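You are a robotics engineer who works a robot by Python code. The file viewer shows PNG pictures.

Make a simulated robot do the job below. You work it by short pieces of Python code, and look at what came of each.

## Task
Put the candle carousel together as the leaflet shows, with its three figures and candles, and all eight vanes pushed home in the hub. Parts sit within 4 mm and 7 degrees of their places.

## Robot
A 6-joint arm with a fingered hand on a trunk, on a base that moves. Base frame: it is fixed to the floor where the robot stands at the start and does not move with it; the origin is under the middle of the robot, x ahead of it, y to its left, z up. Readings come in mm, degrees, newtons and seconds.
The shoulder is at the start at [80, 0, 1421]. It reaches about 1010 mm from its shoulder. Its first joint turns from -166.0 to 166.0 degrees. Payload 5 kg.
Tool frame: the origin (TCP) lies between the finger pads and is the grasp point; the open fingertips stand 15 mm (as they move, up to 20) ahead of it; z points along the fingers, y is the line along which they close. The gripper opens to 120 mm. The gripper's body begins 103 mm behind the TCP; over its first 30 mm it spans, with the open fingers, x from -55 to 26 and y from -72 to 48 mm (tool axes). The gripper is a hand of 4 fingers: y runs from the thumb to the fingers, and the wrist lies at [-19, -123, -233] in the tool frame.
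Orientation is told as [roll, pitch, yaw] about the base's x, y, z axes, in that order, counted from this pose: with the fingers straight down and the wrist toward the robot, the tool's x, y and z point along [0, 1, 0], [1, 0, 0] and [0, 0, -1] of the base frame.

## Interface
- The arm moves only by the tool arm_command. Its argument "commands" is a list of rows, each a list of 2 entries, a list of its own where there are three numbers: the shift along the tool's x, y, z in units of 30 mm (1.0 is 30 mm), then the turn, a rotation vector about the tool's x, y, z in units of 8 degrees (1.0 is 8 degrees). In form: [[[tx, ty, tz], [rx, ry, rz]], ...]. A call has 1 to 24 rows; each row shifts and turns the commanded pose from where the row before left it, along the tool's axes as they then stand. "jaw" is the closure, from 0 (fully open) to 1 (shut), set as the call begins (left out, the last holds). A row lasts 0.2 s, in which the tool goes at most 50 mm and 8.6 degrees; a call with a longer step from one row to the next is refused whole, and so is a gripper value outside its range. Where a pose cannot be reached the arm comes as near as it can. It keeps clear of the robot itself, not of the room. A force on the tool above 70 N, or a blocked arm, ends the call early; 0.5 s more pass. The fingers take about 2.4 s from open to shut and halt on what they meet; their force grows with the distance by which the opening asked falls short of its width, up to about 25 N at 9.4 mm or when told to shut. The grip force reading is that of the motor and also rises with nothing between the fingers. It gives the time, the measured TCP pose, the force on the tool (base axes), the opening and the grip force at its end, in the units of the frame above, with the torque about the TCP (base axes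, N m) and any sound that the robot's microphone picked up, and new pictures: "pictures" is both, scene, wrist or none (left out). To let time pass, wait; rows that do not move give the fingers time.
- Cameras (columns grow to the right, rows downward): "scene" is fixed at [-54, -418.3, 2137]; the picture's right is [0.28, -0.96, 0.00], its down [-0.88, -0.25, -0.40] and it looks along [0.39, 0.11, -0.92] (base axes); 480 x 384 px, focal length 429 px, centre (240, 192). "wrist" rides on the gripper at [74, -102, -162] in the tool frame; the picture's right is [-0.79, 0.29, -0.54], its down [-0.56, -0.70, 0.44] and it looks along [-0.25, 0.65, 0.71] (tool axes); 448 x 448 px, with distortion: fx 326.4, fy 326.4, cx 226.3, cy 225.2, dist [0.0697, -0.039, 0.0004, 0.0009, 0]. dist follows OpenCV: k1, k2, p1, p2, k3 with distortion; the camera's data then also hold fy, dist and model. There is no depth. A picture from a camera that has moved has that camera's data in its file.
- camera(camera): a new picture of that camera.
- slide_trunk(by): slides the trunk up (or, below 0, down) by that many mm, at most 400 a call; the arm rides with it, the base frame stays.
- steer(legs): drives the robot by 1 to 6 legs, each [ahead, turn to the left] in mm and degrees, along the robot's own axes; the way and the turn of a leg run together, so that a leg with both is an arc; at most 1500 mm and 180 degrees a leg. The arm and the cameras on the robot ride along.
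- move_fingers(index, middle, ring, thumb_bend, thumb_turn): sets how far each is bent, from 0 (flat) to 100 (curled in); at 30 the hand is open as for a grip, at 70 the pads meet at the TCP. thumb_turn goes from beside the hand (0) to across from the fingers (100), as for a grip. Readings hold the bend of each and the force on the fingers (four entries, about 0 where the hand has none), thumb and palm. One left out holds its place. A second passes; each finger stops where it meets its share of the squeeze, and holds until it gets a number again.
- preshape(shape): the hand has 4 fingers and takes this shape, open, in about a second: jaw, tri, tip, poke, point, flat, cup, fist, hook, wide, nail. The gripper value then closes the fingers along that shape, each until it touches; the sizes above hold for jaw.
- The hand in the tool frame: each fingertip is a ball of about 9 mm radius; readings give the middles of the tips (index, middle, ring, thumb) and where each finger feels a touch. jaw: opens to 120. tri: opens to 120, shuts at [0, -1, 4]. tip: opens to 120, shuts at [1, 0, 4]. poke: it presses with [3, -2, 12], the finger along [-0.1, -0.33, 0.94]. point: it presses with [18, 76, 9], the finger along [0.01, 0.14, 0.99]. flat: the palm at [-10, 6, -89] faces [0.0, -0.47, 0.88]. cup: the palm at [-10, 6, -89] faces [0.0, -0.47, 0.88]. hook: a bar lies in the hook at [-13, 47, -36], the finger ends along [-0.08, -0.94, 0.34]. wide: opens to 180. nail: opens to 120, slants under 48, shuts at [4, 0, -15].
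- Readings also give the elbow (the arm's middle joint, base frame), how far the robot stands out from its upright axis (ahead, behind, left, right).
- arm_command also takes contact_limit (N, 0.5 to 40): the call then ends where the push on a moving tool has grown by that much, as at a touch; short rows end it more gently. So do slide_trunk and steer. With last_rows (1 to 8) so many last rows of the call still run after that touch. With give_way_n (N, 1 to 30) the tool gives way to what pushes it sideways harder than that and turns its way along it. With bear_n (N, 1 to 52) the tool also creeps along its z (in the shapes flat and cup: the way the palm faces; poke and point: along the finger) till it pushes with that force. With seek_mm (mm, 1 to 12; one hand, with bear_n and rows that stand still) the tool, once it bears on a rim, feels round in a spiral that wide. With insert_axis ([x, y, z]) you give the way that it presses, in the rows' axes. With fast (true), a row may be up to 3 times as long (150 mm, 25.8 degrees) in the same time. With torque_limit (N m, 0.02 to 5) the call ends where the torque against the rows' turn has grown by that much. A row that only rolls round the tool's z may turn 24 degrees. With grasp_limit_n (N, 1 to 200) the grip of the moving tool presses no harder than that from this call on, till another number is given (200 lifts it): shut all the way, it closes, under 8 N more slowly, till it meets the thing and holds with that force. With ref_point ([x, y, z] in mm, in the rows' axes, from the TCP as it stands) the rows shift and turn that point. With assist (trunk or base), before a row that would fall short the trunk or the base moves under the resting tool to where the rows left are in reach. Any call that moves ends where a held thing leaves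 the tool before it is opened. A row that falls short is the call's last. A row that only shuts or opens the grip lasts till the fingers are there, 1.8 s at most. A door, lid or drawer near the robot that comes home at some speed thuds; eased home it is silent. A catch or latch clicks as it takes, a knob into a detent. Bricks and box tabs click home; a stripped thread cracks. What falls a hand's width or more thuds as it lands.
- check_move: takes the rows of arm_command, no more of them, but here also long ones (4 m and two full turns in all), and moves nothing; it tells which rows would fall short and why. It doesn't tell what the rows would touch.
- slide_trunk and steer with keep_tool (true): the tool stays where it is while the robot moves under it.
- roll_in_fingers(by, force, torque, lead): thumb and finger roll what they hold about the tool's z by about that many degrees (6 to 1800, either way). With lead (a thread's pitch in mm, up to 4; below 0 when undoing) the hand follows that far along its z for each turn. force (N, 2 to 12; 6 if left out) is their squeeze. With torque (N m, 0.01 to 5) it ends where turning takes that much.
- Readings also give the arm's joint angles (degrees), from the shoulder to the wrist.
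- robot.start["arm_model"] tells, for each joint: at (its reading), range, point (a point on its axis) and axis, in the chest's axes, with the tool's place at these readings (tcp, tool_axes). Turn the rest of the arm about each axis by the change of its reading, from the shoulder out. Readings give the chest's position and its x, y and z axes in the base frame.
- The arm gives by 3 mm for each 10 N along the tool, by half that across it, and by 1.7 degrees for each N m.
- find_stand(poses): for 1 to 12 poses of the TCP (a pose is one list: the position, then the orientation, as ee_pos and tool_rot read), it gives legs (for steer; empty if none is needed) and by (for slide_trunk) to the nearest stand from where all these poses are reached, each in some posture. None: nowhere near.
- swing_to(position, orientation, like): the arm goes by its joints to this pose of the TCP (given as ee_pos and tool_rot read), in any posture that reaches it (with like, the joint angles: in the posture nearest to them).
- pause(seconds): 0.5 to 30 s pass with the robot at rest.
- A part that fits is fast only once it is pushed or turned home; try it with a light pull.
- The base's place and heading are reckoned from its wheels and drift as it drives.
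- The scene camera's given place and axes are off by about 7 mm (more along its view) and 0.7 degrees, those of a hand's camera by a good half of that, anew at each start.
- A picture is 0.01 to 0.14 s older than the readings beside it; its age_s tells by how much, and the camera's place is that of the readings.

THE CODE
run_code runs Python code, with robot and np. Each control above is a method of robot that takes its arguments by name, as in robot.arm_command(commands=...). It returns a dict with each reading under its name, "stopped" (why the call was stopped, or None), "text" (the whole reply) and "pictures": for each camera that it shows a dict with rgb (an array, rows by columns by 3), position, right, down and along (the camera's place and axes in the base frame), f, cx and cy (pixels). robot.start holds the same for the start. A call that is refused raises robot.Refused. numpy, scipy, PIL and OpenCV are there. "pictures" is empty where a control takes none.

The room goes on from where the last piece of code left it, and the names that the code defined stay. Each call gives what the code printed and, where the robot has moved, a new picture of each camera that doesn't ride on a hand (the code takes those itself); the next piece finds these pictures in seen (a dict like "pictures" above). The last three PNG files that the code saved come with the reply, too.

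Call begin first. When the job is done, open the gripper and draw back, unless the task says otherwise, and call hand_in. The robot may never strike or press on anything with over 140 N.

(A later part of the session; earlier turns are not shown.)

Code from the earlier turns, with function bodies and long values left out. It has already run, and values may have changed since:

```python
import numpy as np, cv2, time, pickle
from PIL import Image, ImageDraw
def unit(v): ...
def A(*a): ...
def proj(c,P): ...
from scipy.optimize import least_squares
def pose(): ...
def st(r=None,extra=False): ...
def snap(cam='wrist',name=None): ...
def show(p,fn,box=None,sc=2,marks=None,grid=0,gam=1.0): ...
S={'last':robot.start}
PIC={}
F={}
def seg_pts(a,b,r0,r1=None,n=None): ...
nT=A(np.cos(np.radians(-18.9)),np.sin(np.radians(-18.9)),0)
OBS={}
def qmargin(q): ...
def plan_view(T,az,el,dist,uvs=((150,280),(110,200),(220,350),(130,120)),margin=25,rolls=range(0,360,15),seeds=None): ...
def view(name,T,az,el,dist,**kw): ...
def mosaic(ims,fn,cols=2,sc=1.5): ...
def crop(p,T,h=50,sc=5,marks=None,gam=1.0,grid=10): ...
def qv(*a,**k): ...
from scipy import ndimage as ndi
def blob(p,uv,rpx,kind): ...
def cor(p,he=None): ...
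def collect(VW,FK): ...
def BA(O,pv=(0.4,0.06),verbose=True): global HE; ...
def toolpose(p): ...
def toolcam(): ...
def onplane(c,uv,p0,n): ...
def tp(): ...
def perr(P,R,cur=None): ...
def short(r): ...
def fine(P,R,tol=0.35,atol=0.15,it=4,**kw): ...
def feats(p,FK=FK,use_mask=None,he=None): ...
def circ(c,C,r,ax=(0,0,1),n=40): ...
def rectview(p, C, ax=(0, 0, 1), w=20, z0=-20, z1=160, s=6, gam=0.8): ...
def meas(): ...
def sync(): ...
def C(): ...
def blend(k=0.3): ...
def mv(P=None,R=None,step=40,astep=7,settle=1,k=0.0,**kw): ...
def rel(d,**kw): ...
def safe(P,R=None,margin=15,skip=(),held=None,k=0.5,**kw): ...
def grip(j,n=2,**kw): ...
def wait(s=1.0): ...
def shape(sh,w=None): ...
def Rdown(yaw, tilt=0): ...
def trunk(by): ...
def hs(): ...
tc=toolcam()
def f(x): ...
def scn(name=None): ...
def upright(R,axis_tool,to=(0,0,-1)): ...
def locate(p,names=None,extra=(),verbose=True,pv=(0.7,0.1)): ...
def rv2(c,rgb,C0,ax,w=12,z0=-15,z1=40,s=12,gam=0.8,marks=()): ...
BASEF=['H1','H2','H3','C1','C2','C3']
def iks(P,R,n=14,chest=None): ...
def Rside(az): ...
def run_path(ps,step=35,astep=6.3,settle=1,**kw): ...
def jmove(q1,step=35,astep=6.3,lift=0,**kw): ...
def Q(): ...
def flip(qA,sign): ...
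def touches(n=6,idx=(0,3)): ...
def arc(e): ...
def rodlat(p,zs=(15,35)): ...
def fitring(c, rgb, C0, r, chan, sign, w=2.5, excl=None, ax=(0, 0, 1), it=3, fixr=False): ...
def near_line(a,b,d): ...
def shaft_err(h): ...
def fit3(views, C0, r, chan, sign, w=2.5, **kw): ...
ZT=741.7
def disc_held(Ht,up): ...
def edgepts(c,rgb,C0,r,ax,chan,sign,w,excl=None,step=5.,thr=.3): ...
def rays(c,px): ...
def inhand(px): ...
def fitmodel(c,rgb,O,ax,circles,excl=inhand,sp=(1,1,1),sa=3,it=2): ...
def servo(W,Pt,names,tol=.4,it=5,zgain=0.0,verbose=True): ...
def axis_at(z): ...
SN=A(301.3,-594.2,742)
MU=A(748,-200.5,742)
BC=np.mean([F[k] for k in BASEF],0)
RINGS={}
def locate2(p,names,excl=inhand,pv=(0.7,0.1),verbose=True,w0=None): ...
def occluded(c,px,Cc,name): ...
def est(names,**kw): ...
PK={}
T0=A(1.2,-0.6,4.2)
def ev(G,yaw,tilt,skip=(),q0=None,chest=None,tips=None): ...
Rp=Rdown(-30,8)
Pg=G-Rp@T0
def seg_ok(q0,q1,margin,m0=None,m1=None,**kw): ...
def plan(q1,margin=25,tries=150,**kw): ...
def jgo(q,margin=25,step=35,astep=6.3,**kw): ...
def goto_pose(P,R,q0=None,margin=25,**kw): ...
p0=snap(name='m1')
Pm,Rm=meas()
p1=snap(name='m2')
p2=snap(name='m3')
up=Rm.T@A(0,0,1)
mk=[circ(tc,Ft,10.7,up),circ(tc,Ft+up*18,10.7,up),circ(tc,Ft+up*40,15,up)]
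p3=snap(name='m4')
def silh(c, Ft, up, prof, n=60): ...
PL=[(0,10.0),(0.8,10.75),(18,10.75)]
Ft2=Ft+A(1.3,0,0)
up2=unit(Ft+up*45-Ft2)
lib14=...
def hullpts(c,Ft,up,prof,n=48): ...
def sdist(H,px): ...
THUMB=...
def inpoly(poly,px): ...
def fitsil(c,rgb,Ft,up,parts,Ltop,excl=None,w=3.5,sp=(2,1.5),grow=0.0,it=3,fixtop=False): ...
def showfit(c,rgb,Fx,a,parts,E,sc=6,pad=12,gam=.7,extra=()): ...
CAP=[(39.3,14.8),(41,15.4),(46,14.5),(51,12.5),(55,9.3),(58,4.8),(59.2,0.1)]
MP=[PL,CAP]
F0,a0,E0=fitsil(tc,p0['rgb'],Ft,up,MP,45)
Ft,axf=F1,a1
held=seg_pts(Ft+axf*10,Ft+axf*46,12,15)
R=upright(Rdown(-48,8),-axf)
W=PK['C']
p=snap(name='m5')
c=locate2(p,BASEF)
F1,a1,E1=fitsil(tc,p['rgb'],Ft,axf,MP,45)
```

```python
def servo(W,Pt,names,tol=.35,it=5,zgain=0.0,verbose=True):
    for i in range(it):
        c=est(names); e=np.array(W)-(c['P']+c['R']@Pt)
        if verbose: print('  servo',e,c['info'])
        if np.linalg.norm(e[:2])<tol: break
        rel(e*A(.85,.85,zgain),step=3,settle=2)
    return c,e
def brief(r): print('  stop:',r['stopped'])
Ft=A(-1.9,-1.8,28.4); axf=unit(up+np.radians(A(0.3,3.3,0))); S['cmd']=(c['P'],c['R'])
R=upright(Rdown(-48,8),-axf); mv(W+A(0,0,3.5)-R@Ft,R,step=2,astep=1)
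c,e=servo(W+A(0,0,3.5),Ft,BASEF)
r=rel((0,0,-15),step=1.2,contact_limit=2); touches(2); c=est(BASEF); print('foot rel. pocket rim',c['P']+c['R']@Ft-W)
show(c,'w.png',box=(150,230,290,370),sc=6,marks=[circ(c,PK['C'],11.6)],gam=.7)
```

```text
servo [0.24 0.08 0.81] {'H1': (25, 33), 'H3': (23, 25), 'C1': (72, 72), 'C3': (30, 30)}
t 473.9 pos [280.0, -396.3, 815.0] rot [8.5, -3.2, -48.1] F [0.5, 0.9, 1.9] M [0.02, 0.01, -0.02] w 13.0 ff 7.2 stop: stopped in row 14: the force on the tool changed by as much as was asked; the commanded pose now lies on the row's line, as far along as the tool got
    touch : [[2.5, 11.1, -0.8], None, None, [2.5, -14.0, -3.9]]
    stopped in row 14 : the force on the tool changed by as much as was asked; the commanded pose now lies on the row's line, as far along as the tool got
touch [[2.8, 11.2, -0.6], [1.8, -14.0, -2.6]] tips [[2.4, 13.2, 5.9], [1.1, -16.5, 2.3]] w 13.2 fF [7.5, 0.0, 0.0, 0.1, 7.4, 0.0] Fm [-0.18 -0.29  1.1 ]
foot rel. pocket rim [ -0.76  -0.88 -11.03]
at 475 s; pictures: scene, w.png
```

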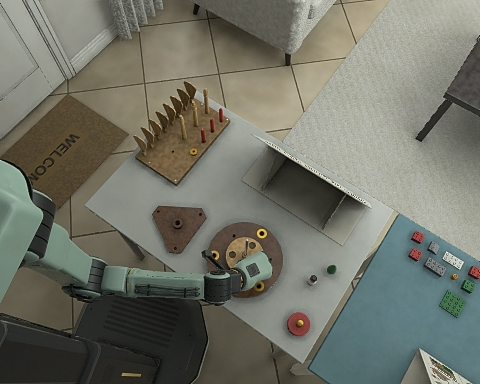

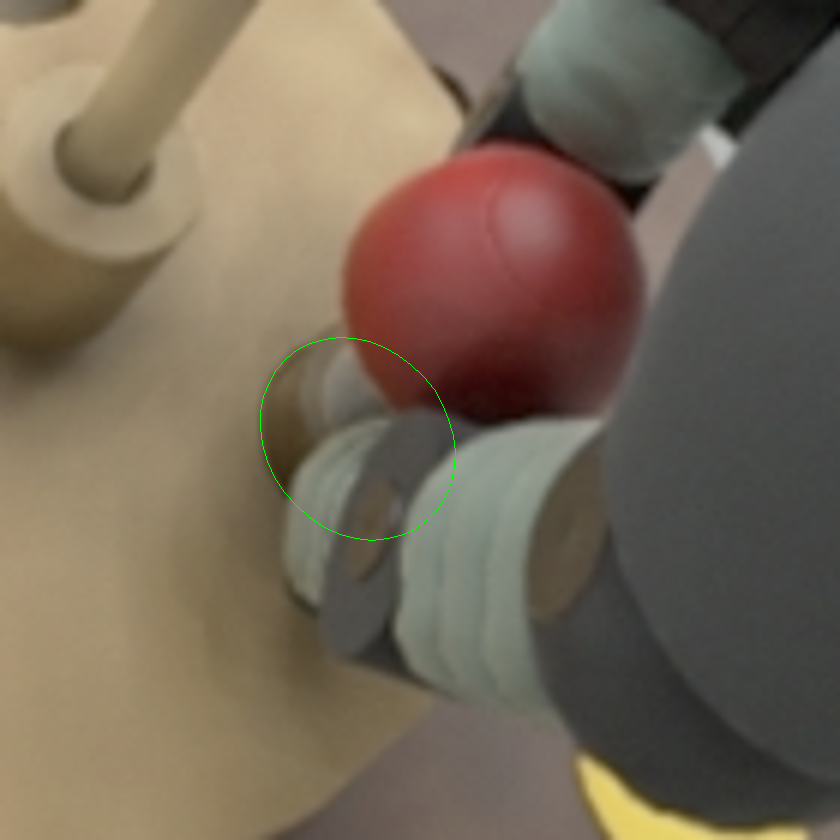

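```python
rel((0,0,0.7)); grip(0.8,n=3); wait(.5); grip(0.58); wait(.5)
P,R=C(); mv(P+A(0,0,25),step=6); mv(P+A(0,0,60)-unit((R@A(1,0,0))*A(1,1,0))*15,step=10); wait(.5)
OBS['mush']=('cyl',PK['C'],15.5,795,846)
c=est(BASEF); PIC['m6']=c
i1=show(c,None,box=(40,200,290,448),sc=3,marks=[circ(c,PK[k],11.6) for k in 'AB']+[np.vstack([h,h[:1]]) for h in [hullpts(c,PK['C']-A(0,0,9.5),(0,0,1),CAP)]])
Rp=Rdown(0,-35); G=A(SN[0],SN[1],788.5); Pg=G-Rp@T0
q=ev(G,0,-35,('snow','table'))
goto_pose(Pg+A(0,0,55),Rp,q); wait(.5)
p=snap(name='n0')
mosaic([i1,rectview(p,SN,z0=-20,z1=90,s=6,w=25)],'w.png',sc=1)
```

```text
0 -35 [  78.36   16.19    0.     68.81   39.53  -51.32 -106.31] 0.0 [(35.7, 'tree', 'f2'), (53.5, 'hub', 'th'), (66.0, 'mush', 'cam')]
at 487 s; pictures: scene, w.png
```

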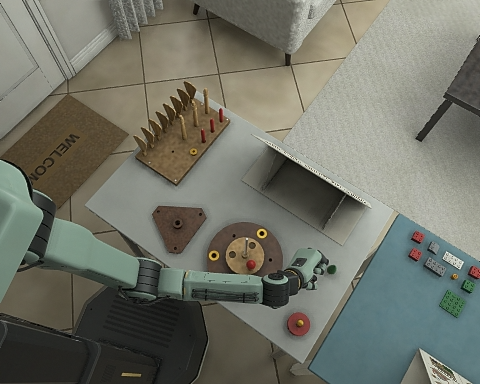

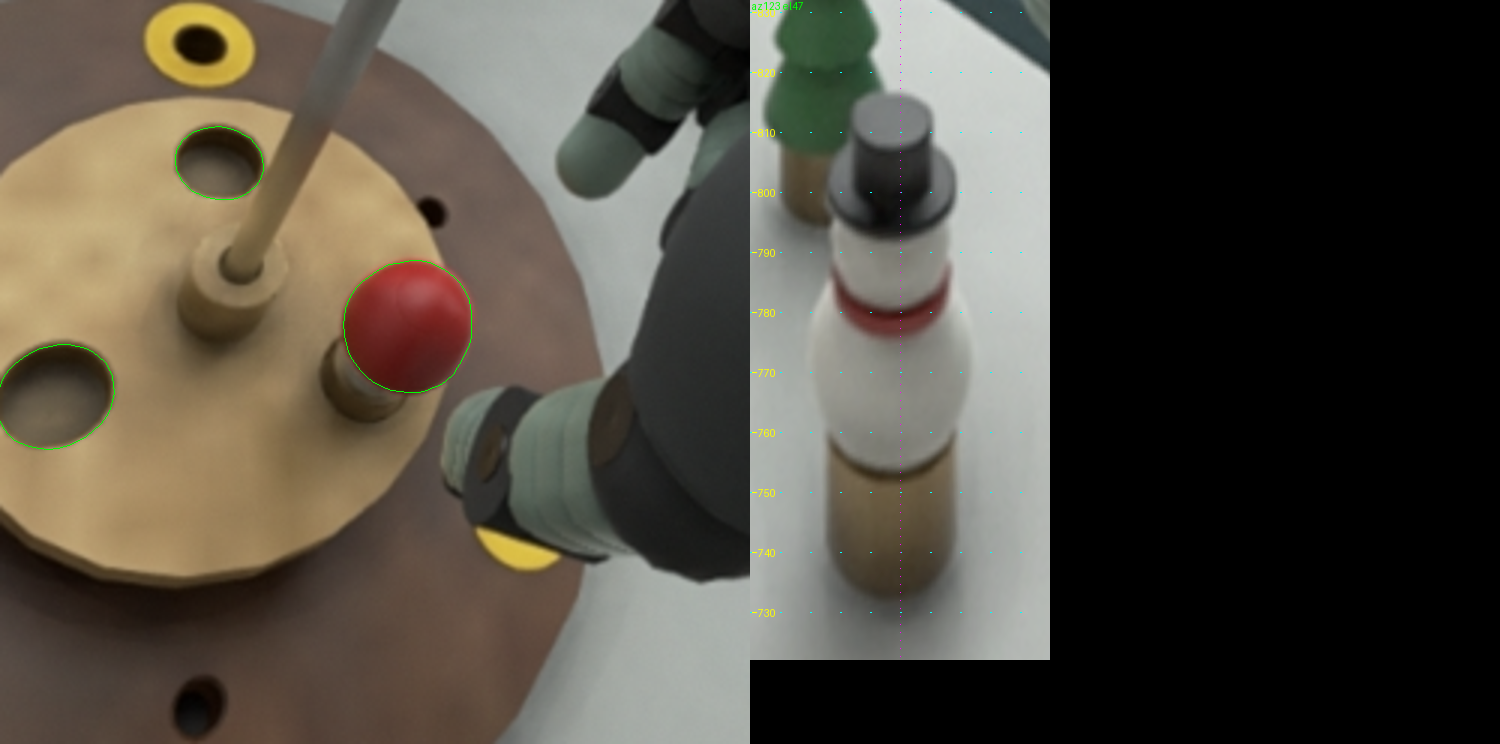

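```python
PL=[(0,10.6),(0.4,10.8),(18,10.8)]
SP=[PL,[(18,9.5),(22,12),(28,13.6),(32,13.3),(37,11.5),(43,9)],[(57,10.6),(59,10.6)],[(59,6.7),(68,6.7)]]
nothing=lambda px:np.zeros(len(px),bool)
c=cor(p); Fw,aw,E=fitsil(c,p['rgb'],SN+A(2,-.5,0),(0,0,1),SP,60,excl=nothing); print(Fw,np.degrees(aw)); i0=showfit(c,p['rgb'],Fw,aw,SP,E,5)
Pc,Rc=toolpose(p); S['cmd']=(Pc,Rc)
SN=A(*(Fw+aw*30)[:2],742); G=A(SN[0],SN[1],791); Pg=G-Rp@T0
grip(0.66); r=mv(Pg+A(0,0,8),Rp,step=12); r=mv(Pg,Rp,step=4,contact_limit=3); wait(.5)
p0=snap(name='n1'); Pm,Rm=meas(); up=Rm.T@A(0,0,1); Ft=Rm.T@(SN-Pm)
F0,a0,E0=fitsil(tc,p0['rgb'],Ft,up,SP,60); print(Pm-Pg,Ft,F0,np.degrees(a0-up),'grip pt',F0+a0*49)
mosaic([i0,showfit(tc,p0['rgb'],F0,a0,SP,E0,5,pad=30)],'w.png',sc=1)
```

```text
[ 303.36 -594.51  742.  ] [ 0.5  -1.39 57.28]
[ 0.66 -0.1  -1.05] [28.6  -0.92 43.55] [30.52 -1.6  42.22] [ 0.12 -0.41 -0.08] grip pt [ 2.69 -2.26  1.9 ]
at 491 s; pictures: scene, w.png
```

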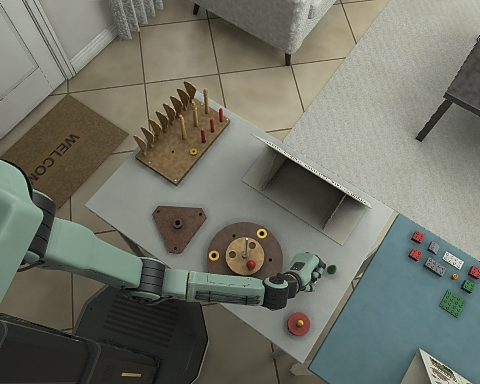

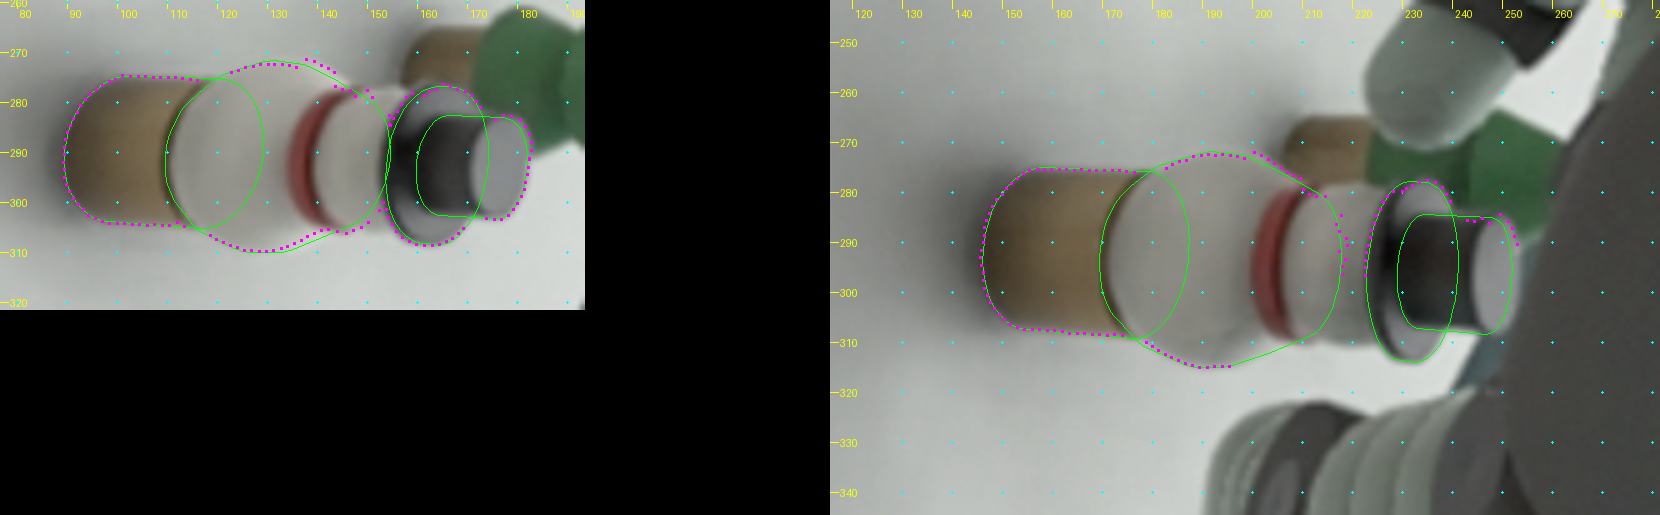

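```python
r=grip(1.0,n=3,grasp_limit_n=7); wait(1.5); T=touches(3); p1=snap(name='n2')
rel((0,0,10),step=2); T=touches(2); p2=snap(name='n3')
Ft=A(29.3,-1.0,44.3); F0,a0,E0=fitsil(tc,p0['rgb'],Ft,up,SP,60); print(F0,np.degrees(a0-up))
F1,a1,E1=fitsil(tc,p2['rgb'],F0,a0,SP,60,w=5); print(F1,np.degrees(a1-up))
showfit(tc,p2['rgb'],F1,a1,SP,E1,6,pad=25).save('w.png')
```

```text
touch [[2.0, 9.7, 4.8], [-0.1, -12.9, 5.0]] tips [[2.2, 15.9, 4.7], [-0.1, -20.6, 2.8]] w 17.7 fF [6.2, 0.0, 0.0, 0.0, 6.2, 0.0] Fm [ 0.11 -0.02  0.71]
touch [[2.2, 10.1, 5.2], [0.7, -13.1, 4.9]] tips [[1.9, 16.3, 4.7], [-0.1, -20.6, 2.8]] w 17.7 fF [6.0, 0.0, 0.1, 0.0, 6.1, 0.1] Fm [-0.12  0.17 -0.12]
[30.4  -1.04 43.54] [-0.37 -0.09  0.26]
[30.13 -2.4  43.74] [-0.21  1.99  0.18]
at 499 s; pictures: scene, w.png
```

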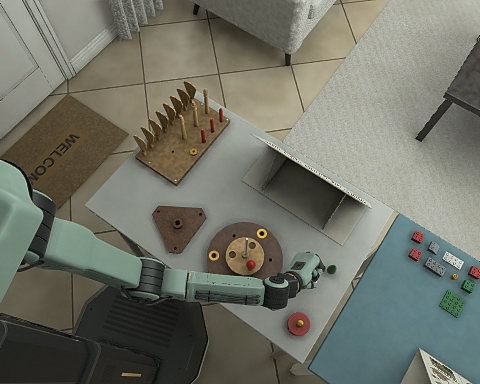

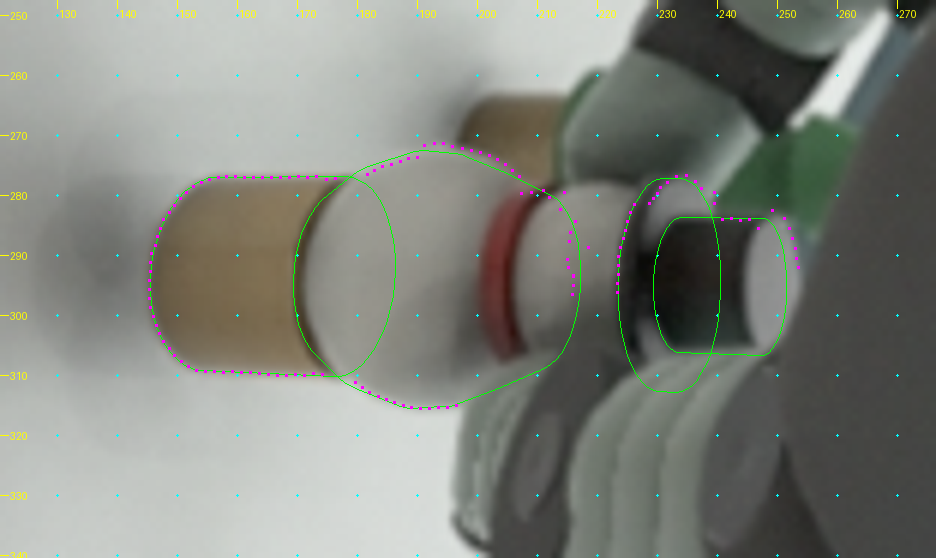

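```python
def refit(p,Ft,axf,parts,Ltop,bias=(0,0,0),**kw):
    F1,a1,E1=fitsil(tc,p['rgb'],Ft,axf,parts,Ltop,**kw); print('  refit',F1-Ft,np.degrees(a1-axf)); return F1,a1,E1
Ft,axf=A(29.9,-1.9,44.8),a1; del OBS['snow']
held=np.vstack([seg_pts(Ft+axf*10,Ft+axf*30,12,14),seg_pts(Ft+axf*45,Ft+axf*62,11,8)])
safe(C()[0]+A(0,0,60),held=held,margin=5,step=15)
R=upright(Rdown(28,-35),-axf); W=PK['A']
goto_pose(W+A(0,0,45)-R@Ft,R,held=held,step=25,astep=5,margin=20,q0=[78,-10,0,109,46,-80,-121])
safe(W+A(0,0,4)-R@Ft,R,held=held,margin=1,step=8); wait(.5)
p=snap(name='n5'); c=locate2(p,BASEF); F1,a1,E1=refit(p,Ft,axf,SP,60); print(c['P']+c['R']@F1-W)
Pk,rk,nn=fitring(c,c['rgb'],W,11.6,(1,0,0),1,w=2.5,excl=lambda px:sdist(hullpts(tc,F1,a1,PL),px)<1.5); print(Pk-W,rk,nn)
showfit(tc,p['rgb'],F1,a1,SP,E1,6,pad=35,extra=[circ(c,W,11.6)]).save('w.png'); st(None,True)
```

```text
locate2 [-1.98 -0.93  1.35 -0.02  0.21  0.02] {'H1': (24, 33), 'H3': (18, 33), 'C2': (72, 72)} dP [ 0.4  -0.33 -2.17] dR [-0.07 -0.21 -0.03]
  refit [ 0.1  -0.68 -0.09] [-0.61  0.92  0.48]
[-0.34 -0.94  1.57]
[ 0.27 -0.09  0.  ] 11.905478564812118 28
t 506.8 pos [303.9, -324.4, 853.0] rot [-35.0, -1.6, 28.0] F [0.1, -0.3, 0.0] M [-0.01, 0.04, 0.03] w 18.4 ff 6.9 stop: None
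   q [78.8, -13.3, 0.0, 112.1, 47.3, -80.8, -118.6] elbow [67.3, 55.7, 1039.4] tips [[1.7, 15.5, 4.8], [-11.0, -2.5, -68.8], [-32.9, -4.8, -77.9], [-0.1, -20.6, 2.8]] fF [6.6, 0.0, 0.0, 0.1, 6.7, 0.1] bend [64.0, 100.0, 100.0, 63.0, 100.0]
    mean force : [0.38, 0.44, 0.18]
    touch : [[2.0, 10.1, 4.9], None, None, [-0.2, -12.9, 4.9]]
at 507 s; pictures: scene, w.png
```

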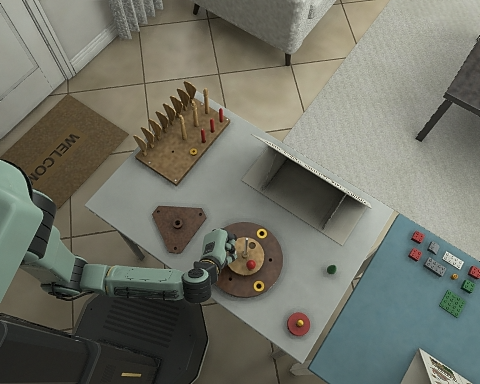

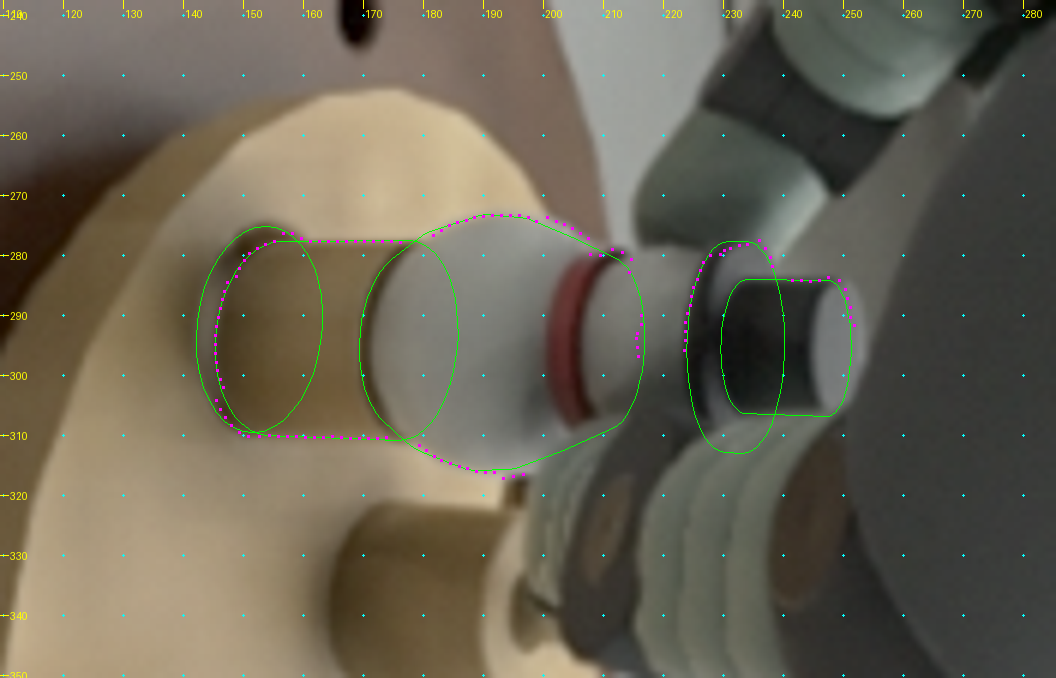

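```python
for d in [(0,0,3),(0,0,3),(0,0,-3),(0,0,-3)]:
    rel(d,step=2); p=snap(); c=locate2(p,BASEF); print('   raw',toolpose(p)[0]-C()[0],'ee',pose()[0]-C()[0])
show(c,'w.png',sc=2.5,marks=[circ(c,PK[k],11.6) for k in 'AB']+[circ(c,RINGS[k][0],RINGS[k][1]) for k in BASEF if (F[k]-c['position'])@c['along']>60]+[circ(c,A(*BC[:2],795.4),62)])
```

```text
locate2 [-0.8   0.19  0.11 -0.03  0.06 -0.02] {'H1': (22, 33), 'H3': (16, 33), 'C2': (72, 72)} dP [ 0.32 -2.01 -0.65] dR [-0.01  0.04 -0.05]
   raw [ 0.55 -1.81 -0.08] ee [ 0.58 -2.25  0.24]
locate2 [-3.28  0.19  0.97 -0.05  0.36 -0.16] {'H1': (22, 33), 'H3': (22, 33), 'C1': (2, 6), 'C2': (72, 72)} dP [-0.11 -1.69 -1.98] dR [-0.31 -0.31 -0.03]
   raw [-0.09 -1.44  0.14] ee [-0.62 -0.45  0.44]
locate2 [-1.18  0.07  2.07 -0.06  0.14 -0.01] {'H1': (23, 33), 'H3': (17, 33), 'C1': (1, 7), 'C2': (72, 72)} dP [ 0.08 -1.73 -1.29] dR [-0.12 -0.11 -0.04]
   raw [-1.35 -1.1   0.19] ee [ 0.58 -1.55  0.54]
locate2 [-2.44  0.28  0.53 -0.    0.37 -0.05] {'H1': (24, 33), 'H3': (17, 33), 'C2': (72, 72)} dP [ 0.39 -0.32 -0.82] dR [-0.18 -0.24 -0.1 ]
   raw [ 0.44 -0.1   0.39] ee [-0.12 -0.85  0.54]
at 510 s; pictures: scene, w.png
```

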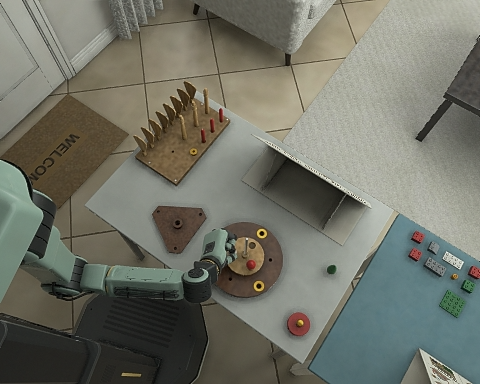

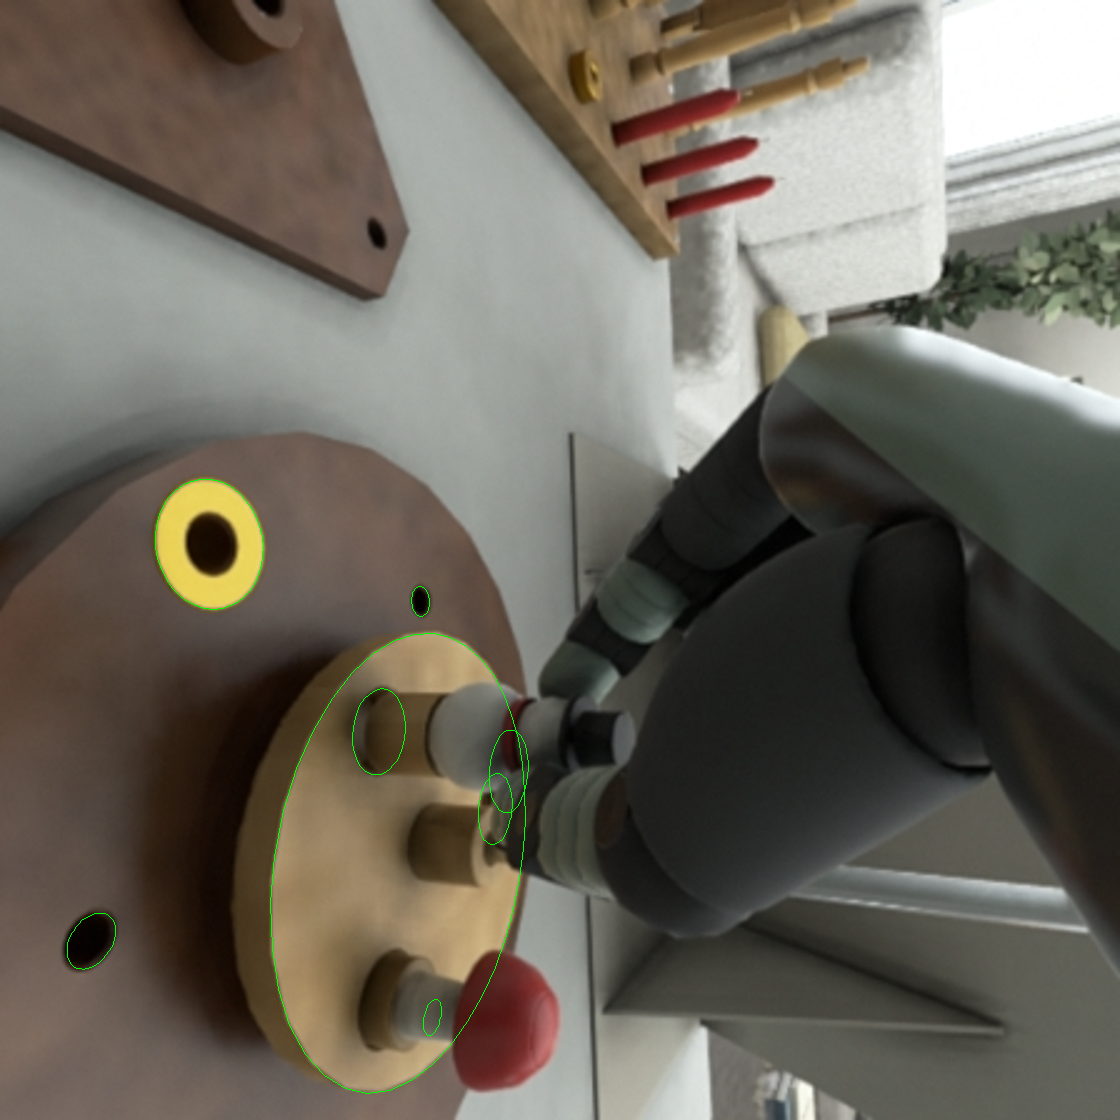

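```python
F1,a1,E1=refit(p,Ft,axf,SP,60); Ft,axf=F1,a1
c,e=servo(W+A(0,0,3),Ft,BASEF)
r=rel((0,0,-15),step=1.2,contact_limit=1.8); touches(2); c=est(BASEF); print('foot rel. pocket rim',c['P']+c['R']@Ft-W)
show(c,'w.png',box=(120,240,270,350),sc=6,marks=[circ(c,W,11.6)],gam=.7)
```

```text
refit [ 0.54 -0.11 -0.38] [-0.69  0.06  0.5 ]
  servo [-0.12  0.31  0.22] {'H1': (22, 33), 'H3': (18, 33), 'C2': (72, 72)}
touch [[1.6, 10.0, 5.2], [0.6, -12.8, 4.6]] tips [[1.7, 15.5, 4.8], [-0.1, -20.6, 2.8]] w 18.4 fF [6.6, 0.0, 0.1, 0.0, 6.6, 0.0] Fm [-0.01  0.29  0.35]
foot rel. pocket rim [  0.31  -0.44 -11.69]
at 514 s; pictures: scene, w.png
```

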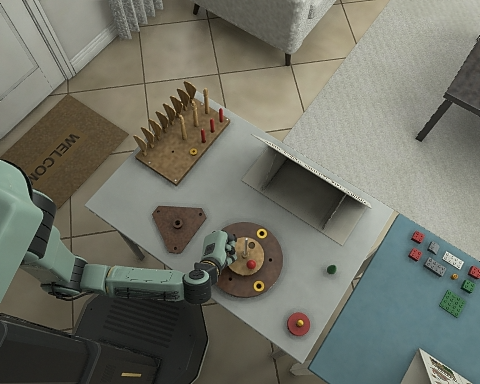

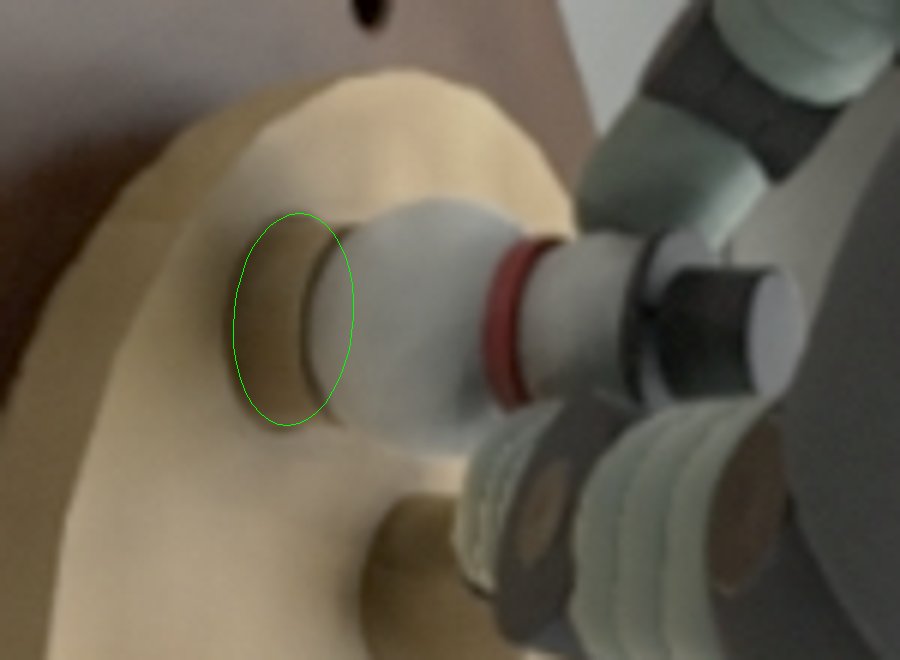

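```python
grip(0.78,n=3); wait(.5); grip(0.64); wait(.5)
P,R=C(); mv(P-R@A(0,0,30),step=6)
OBS['snow']=('cyl',PK['A'],14,795,855)
safe(P-R@A(0,0,40)+A(25,0,40),margin=5,step=10); wait(.5); c=est(BASEF); PIC['n6']=c
i1=show(c,None,sc=1.6,marks=[circ(c,PK[k],11.6) for k in 'AB'])
TR=A(357,-650,742); OBS['tree']=('cyl',TR,15,ZT,817)
Rp=Rdown(-8,-35); G=A(TR[0],TR[1],773); Pg=G-Rp@T0
q=ev(G,-8,-35,('tree','table'))
goto_pose(Pg+A(0,0,62),Rp,q); wait(.5)
p=snap(name='t0'); c=cor(p)
TP=[PL,[(18.5,14),(19.5,14.6),(36,8.7)],[(36,12.1),(53,6.2)],[(53,8.6),(74,0.5)]]
Fw,aw,E=fitsil(c,p['rgb'],TR,(0,0,1),TP,60,excl=nothing); print(Fw,np.degrees(aw))
mosaic([i1,showfit(c,p['rgb'],Fw,aw,TP,E,6)],'w.png',sc=1)
```

```text
-8 -35 [ 71.61  27.78   0.    47.86  35.75 -35.02 -97.79] 0.0 [(50.8, 'mush', 'cam'), (54.2, 'strut1', 'f0'), (57.8, 'shaft', 'farm')]
[ 356.8  -649.38  742.  ] [-0.68  1.53 57.27]
at 527 s; pictures: scene, w.png
```

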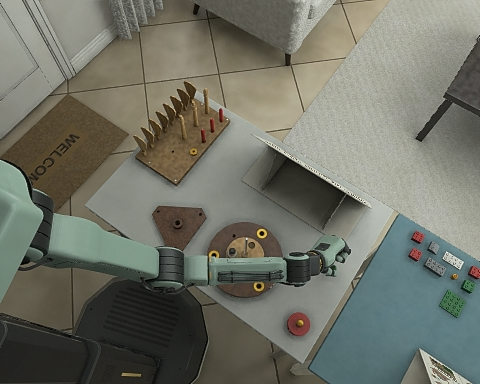

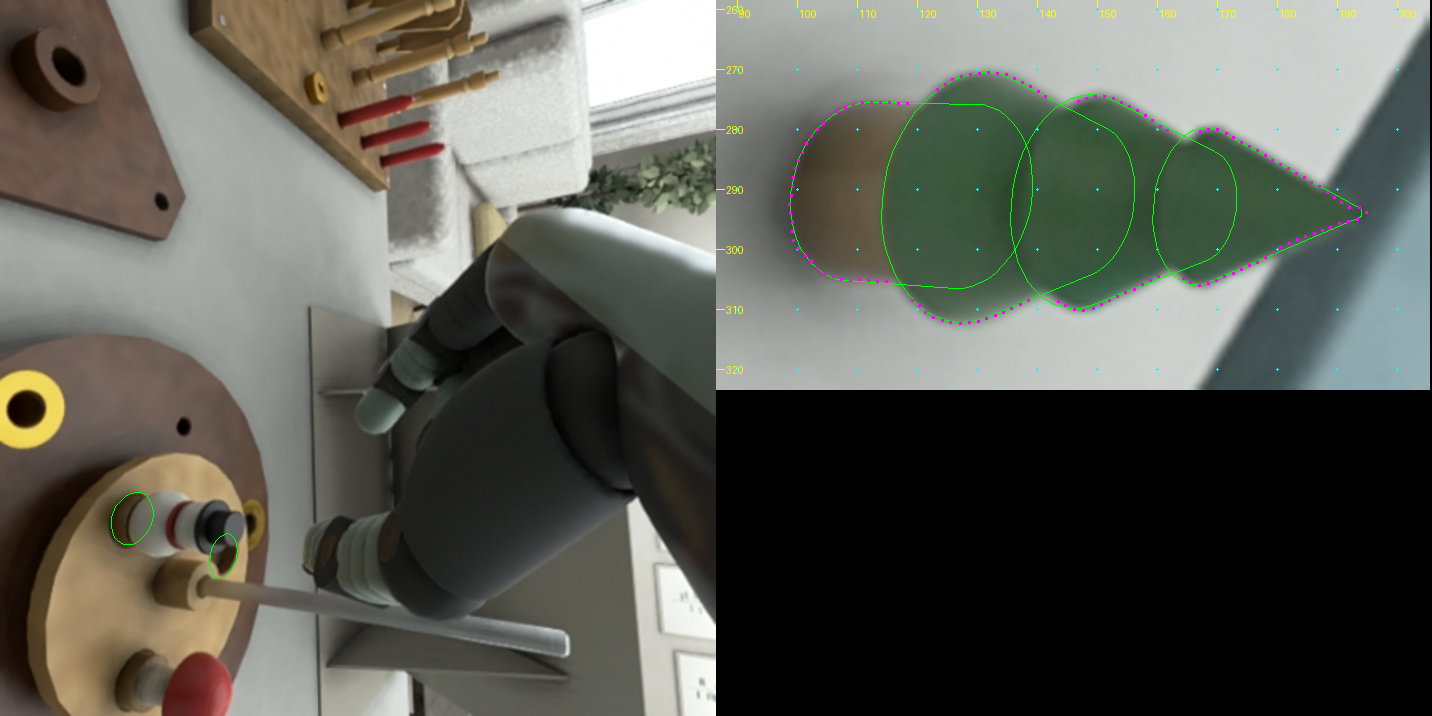

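```python
S['cmd']=meas(); TR=A(*(Fw+aw*20)[:2],742); G=A(TR[0],TR[1],789.5); Pg=G-Rp@T0
grip(0.68); r=mv(Pg+A(0,0,8),Rp,step=12); r=mv(Pg,Rp,step=4,contact_limit=3); wait(.5)
p0=snap(name='t1'); Pm,Rm=meas(); up=Rm.T@A(0,0,1); Ft=Rm.T@(TR-Pg)
F0,a0,E0=fitsil(tc,p0['rgb'],Ft,up,TP,60); print(Pm-Pg,Ft,F0,np.degrees(a0-up),'grip pt',F0+a0*47.5)
r=grip(1.0,n=3,grasp_limit_n=7); wait(1.5); T=touches(3)
rel((0,0,10),step=2); T=touches(3); p2=snap(name='t3')
F1,a1,E1=fitsil(tc,p2['rgb'],F0,a0,TP[:2],60,w=5); print(F1,np.degrees(a1-up),'grip pt',F1+a1*47.5)
mosaic([showfit(tc,p0['rgb'],F0,a0,TP,E0,5,pad=20),showfit(tc,p2['rgb'],F1,a1,TP,E1,5,pad=20)],'w.png',sc=1)
```

```text
[-0.64 -1.02 -0.87] [28.64 -0.74 42.98] [28.73  0.35 42.92] [-0.12  0.01  0.09] grip pt [1.2  0.5  4.21]
touch [[2.9, 7.4, 7.0], [2.0, -13.6, 4.7]] tips [[2.6, 14.7, 4.9], [-0.1, -20.0, 4.4]] w 13.0 fF [6.9, 0.0, 0.1, 0.1, 7.3, 0.0] Fm [0.02 0.08 0.68]
touch [[2.8, 8.0, 6.8], [2.6, -12.6, 5.1]] tips [[2.6, 14.7, 4.9], [0.6, -19.7, 4.0]] w 13.5 fF [7.0, 0.1, 0.1, 0.0, 7.4, 0.0] Fm [ 0.25 -0.15 -0.04]
[29.86 -0.97 42.11] [ 0.31 -2.   -0.18] grip pt [ 2.69 -2.49  3.18]
at 538 s; pictures: scene, w.png
```

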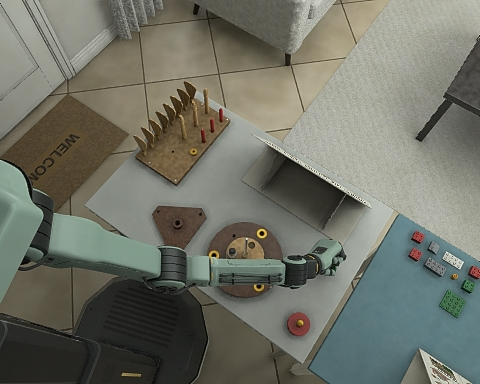

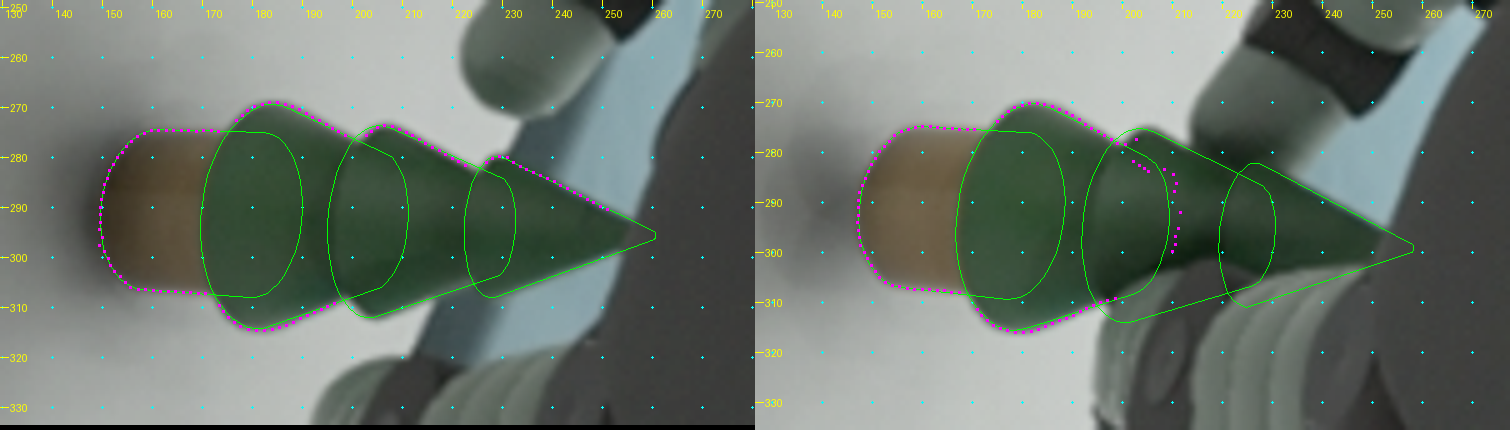

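```python
Ft,axf=A(29.6,-0.35,43.4),a1; del OBS['tree']
held=np.vstack([seg_pts(Ft+axf*10,Ft+axf*25,12,14),seg_pts(Ft+axf*40,Ft+axf*70,11,4)])
safe(C()[0]+A(0,0,60),held=held,margin=5,step=15)
R=upright(Rdown(-92,-35),-axf); W=PK['B']
goto_pose(W+A(0,0,35)-R@Ft,R,held=held,step=25,astep=5,margin=20,q0=[33,12,0,78,-49,-93,42]); wait(.5)
c=est(BASEF); print(c['info'])
Pk,rk,nn=fitring(c,c['rgb'],W,11.6,(1,0,0),1,w=3,excl=lambda px:sdist(hullpts(tc,Ft,axf,PL),px)<1.5); print(Pk-W,rk,nn)
show(c,'w.png',sc=2.3,marks=[circ(c,Pk,11.6)]+[circ(c,RINGS[k][0],RINGS[k][1]) for k in BASEF if (F[k]-c['position'])@c['along']>60]+[circ(c,A(*BC[:2],795.4),62)])
```

```text
{'H1': (14, 14), 'H2': (18, 33), 'C1': (72, 72), 'C3': (2, 5)}
[-0.08  0.73  0.  ] 11.4185961045254 72
at 545 s; pictures: scene, w.png
```

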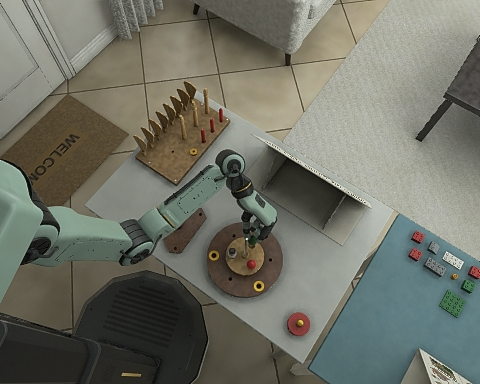

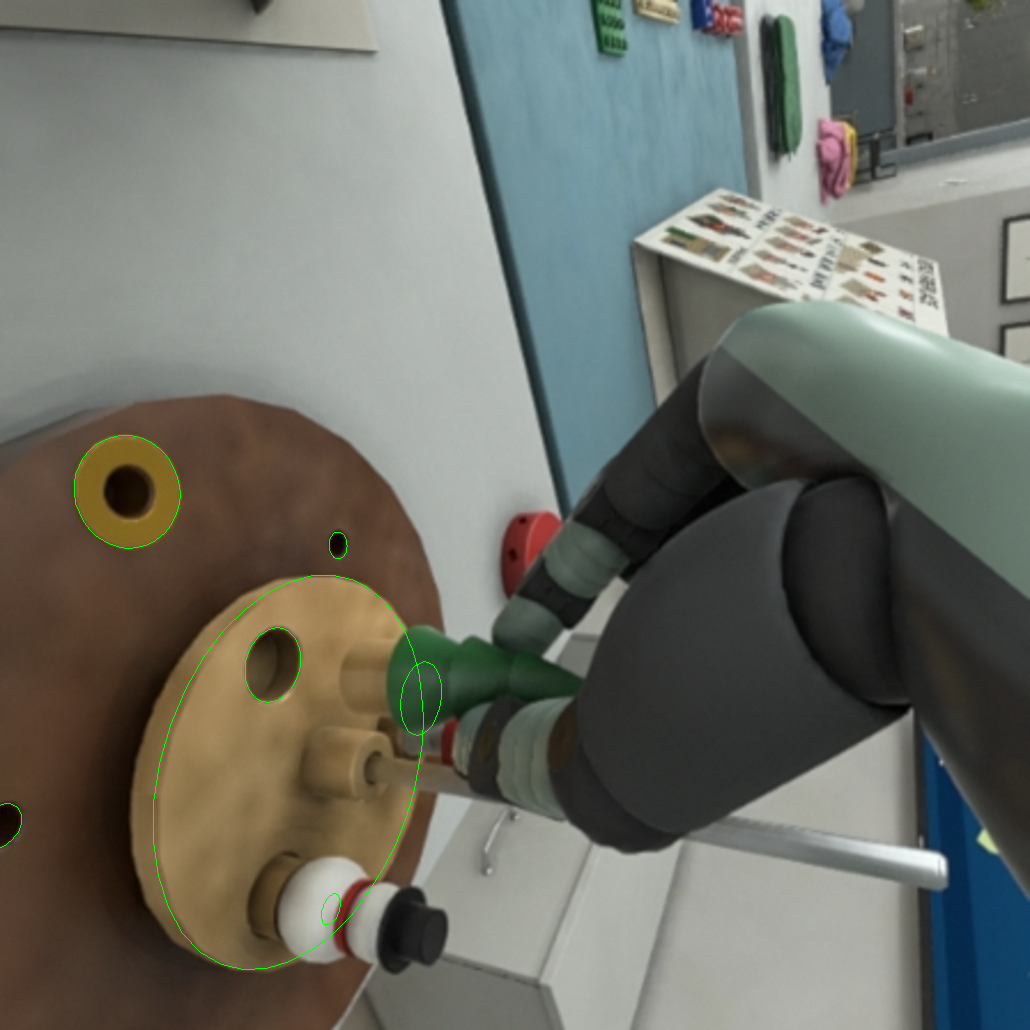

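```python
W=Pk; S['cmd']=(c['P'],c['R'])
safe(W+A(0,0,4)-R@Ft,R,held=held,margin=1,step=8); wait(.5)
p=snap(); F1,a1,E1=refit(p,Ft,axf,TP[:2],60); i1=showfit(tc,p['rgb'],F1,a1,TP,E1,4,pad=20)
if np.linalg.norm(F1-Ft)<1.5: Ft=F1
c,e=servo(W+A(0,0,3),Ft,BASEF)
r=rel((0,0,-15),step=1.2,contact_limit=1.8); touches(2); c=est(BASEF); print('foot rel. pocket rim',c['P']+c['R']@Ft-W)
mosaic([i1,show(c,None,box=(120,240,270,350),sc=5,marks=[circ(c,W,11.6)],gam=.7)],'w.png',sc=1)
```

```text
refit [-0.23 -1.79  0.23] [-0.63  2.08  0.41]
  servo [ 0.02 -1.5  -0.87] {'H1': (25, 33), 'H2': (22, 33), 'C1': (72, 72), 'C3': (0, 8)}
  servo [-0.27  0.24 -0.41] {'H1': (28, 33), 'H2': (20, 33), 'C1': (72, 72)}
  servo [-0.21  0.15 -0.39] {'H1': (28, 33), 'H2': (18, 33), 'C1': (72, 72)}
touch [[1.8, 7.8, 6.1], [0.8, -12.1, 4.6]] tips [[2.6, 14.7, 4.9], [0.4, -20.3, 3.4]] w 13.2 fF [7.3, 0.0, 0.1, 0.0, 7.5, 0.1] Fm [0.02 0.32 0.83]
foot rel. pocket rim [  1.59   0.39 -11.  ]
at 552 s; pictures: scene, w.png
```

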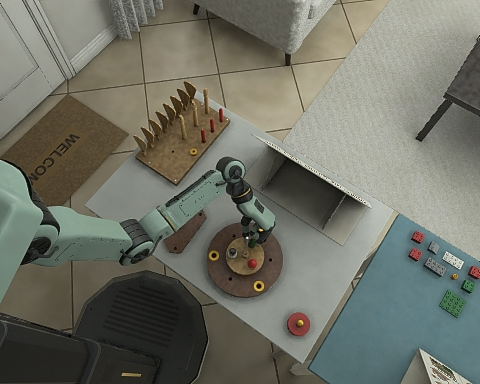

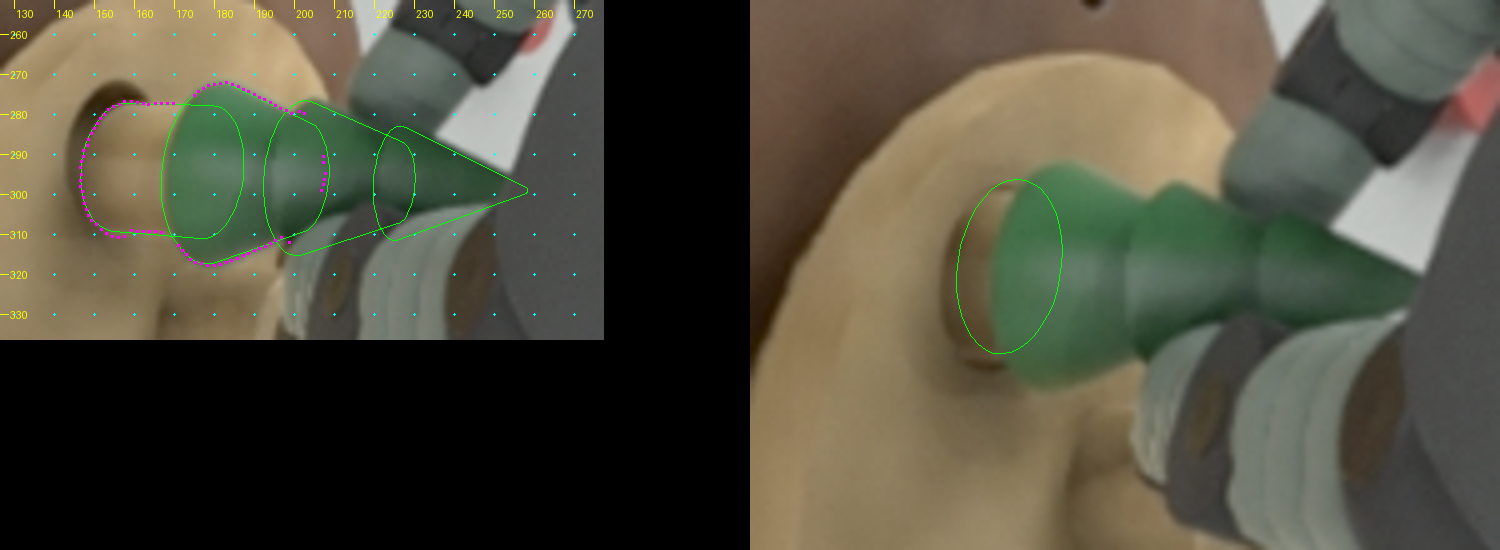

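```python
rel((0,0,0.5)); grip(0.8,n=3); wait(.5); grip(0.64); wait(.5)
P,R=C(); mv(P+unit(R@A(1,0,0)*A(1,1,0))*22+A(0,0,22),step=6)
OBS['tree']=('cyl',PK['B'],15,795,860)
safe(C()[0]+A(0,0,45),margin=4,step=10); wait(.5); c=est(BASEF); PIC['t6']=c; print(c['info'])
def hl(c,Fw,prof,ax=(0,0,1)): h=hullpts(c,Fw,ax,prof); return np.vstack([h,h[:1]])
show(c,'w.png',box=(20,230,280,448),sc=5,marks=[hl(c,PK['B']-A(0,0,9.5),x) for x in TP[1:]]+[hl(c,PK['A']-A(0,0,9.5),x) for x in SP[1:]])
POST=[A(689.7,-30.1,762.3)+nT*70*i for i in range(3)]; print(POST)
for i in range(3): ev(POST[i]+A(0,0,122),-25,0,('post%d'%(i+1),))
for h,ys in dict(H2=(11,-20,-40),H1=(-49,-70,-30),H3=(-18,-45,-70)).items():
    print(h); [ev(F[h]+A(0,0,122),y,0) for y in ys]
```

```text
{'H1': (23, 28), 'H2': (17, 33), 'C1': (72, 72)}
[array([689.7, -30.1, 762.3]), array([755.93, -52.77, 762.3 ]), array([822.15, -75.45, 762.3 ])]
-25 0 [ -0.34  16.72   0.    89.44 -15.67 -72.54  25.52] 0.0 [(-3.5, 'post2', 'f0'), (40.1, 'v4', 'th'), (43.4, 'v5', 'f0')]
-25 0 [  2.03  26.59   0.    74.16 -14.82 -66.72  24.66] 0.0 [(-2.6, 'post3', 'f0'), (8.6, 'post1', 'th'), (43.1, 'v6', 'th')]
-25 0 [  3.89  38.62   0.    53.28 -14.87 -57.69  25.2 ] 0.0 [(9.0, 'post2', 'th'), (40.3, 'v7', 'th'), (46.3, 'v8', 'f0')]
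H2
11 0 [ 74.64  19.54   0.    85.93  37.49 -99.73 -77.17] 0.0 [(48.1, 'tree', 'f0'), (55.8, 'shaft', 'palm'), (57.0, 'mush', 'th')]
-20 0 [ 73.12  10.45   0.    98.87  28.86 -85.61 -49.21] 0.0 [(42.1, 'shaft', 'th'), (47.6, 'mush', 'th'), (60.5, 'tree', 'th')]
-40 0 [ 69.48   5.9    0.   104.74  17.62 -77.95 -28.11] 0.0 [(26.1, 'shaft', 'th'), (44.4, 'mush', 'th'), (52.1, 'tree', 'th')]
H1
-49 0 [ 49.02  -8.57   0.   120.48   0.01 -74.91  -0.03] 0.0 [(23.4, 'shaft', 'palm'), (46.6, 'tree', 'f0'), (50.9, 'snow', 'th')]
-70 0 [ 40.68  -8.     0.   119.94 -17.47 -79.14  27.54] 0.0 [(16.0, 'shaft', 'palm'), (38.9, 'tree', 'f0'), (59.4, 'snow', 'th')]
-30 0 [ 55.9   -6.35   0.   118.36  15.56 -78.31 -24.44] 0.0 [(26.4, 'shaft', 'palm'), (44.2, 'snow', 'th'), (54.4, 'tree', 'f0')]
H3
-18 0 [ 84.2   -6.34   0.   118.35  33.51 -94.26 -58.29] 0.0 [(8.8, 'shaft', 'f0'), (39.1, 'snow', 'f0'), (45.3, 'mush', 'f0')]
-45 0 [ 78.54 -13.51   0.   124.83  19.74 -79.8  -31.54] 0.0 [(19.4, 'shaft', 'f0'), (42.0, 'mush', 'f0'), (48.3, 'snow', 'f0')]
-70 0 [ 67.9  -16.94   0.   127.53  -1.33 -73.61   2.04] 0.0 [(39.3, 'shaft', 'palm'), (43.8, 'mush', 'f0'), (58.1, 'snow', 'f0')]
at 564 s; pictures: scene, w.png
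```

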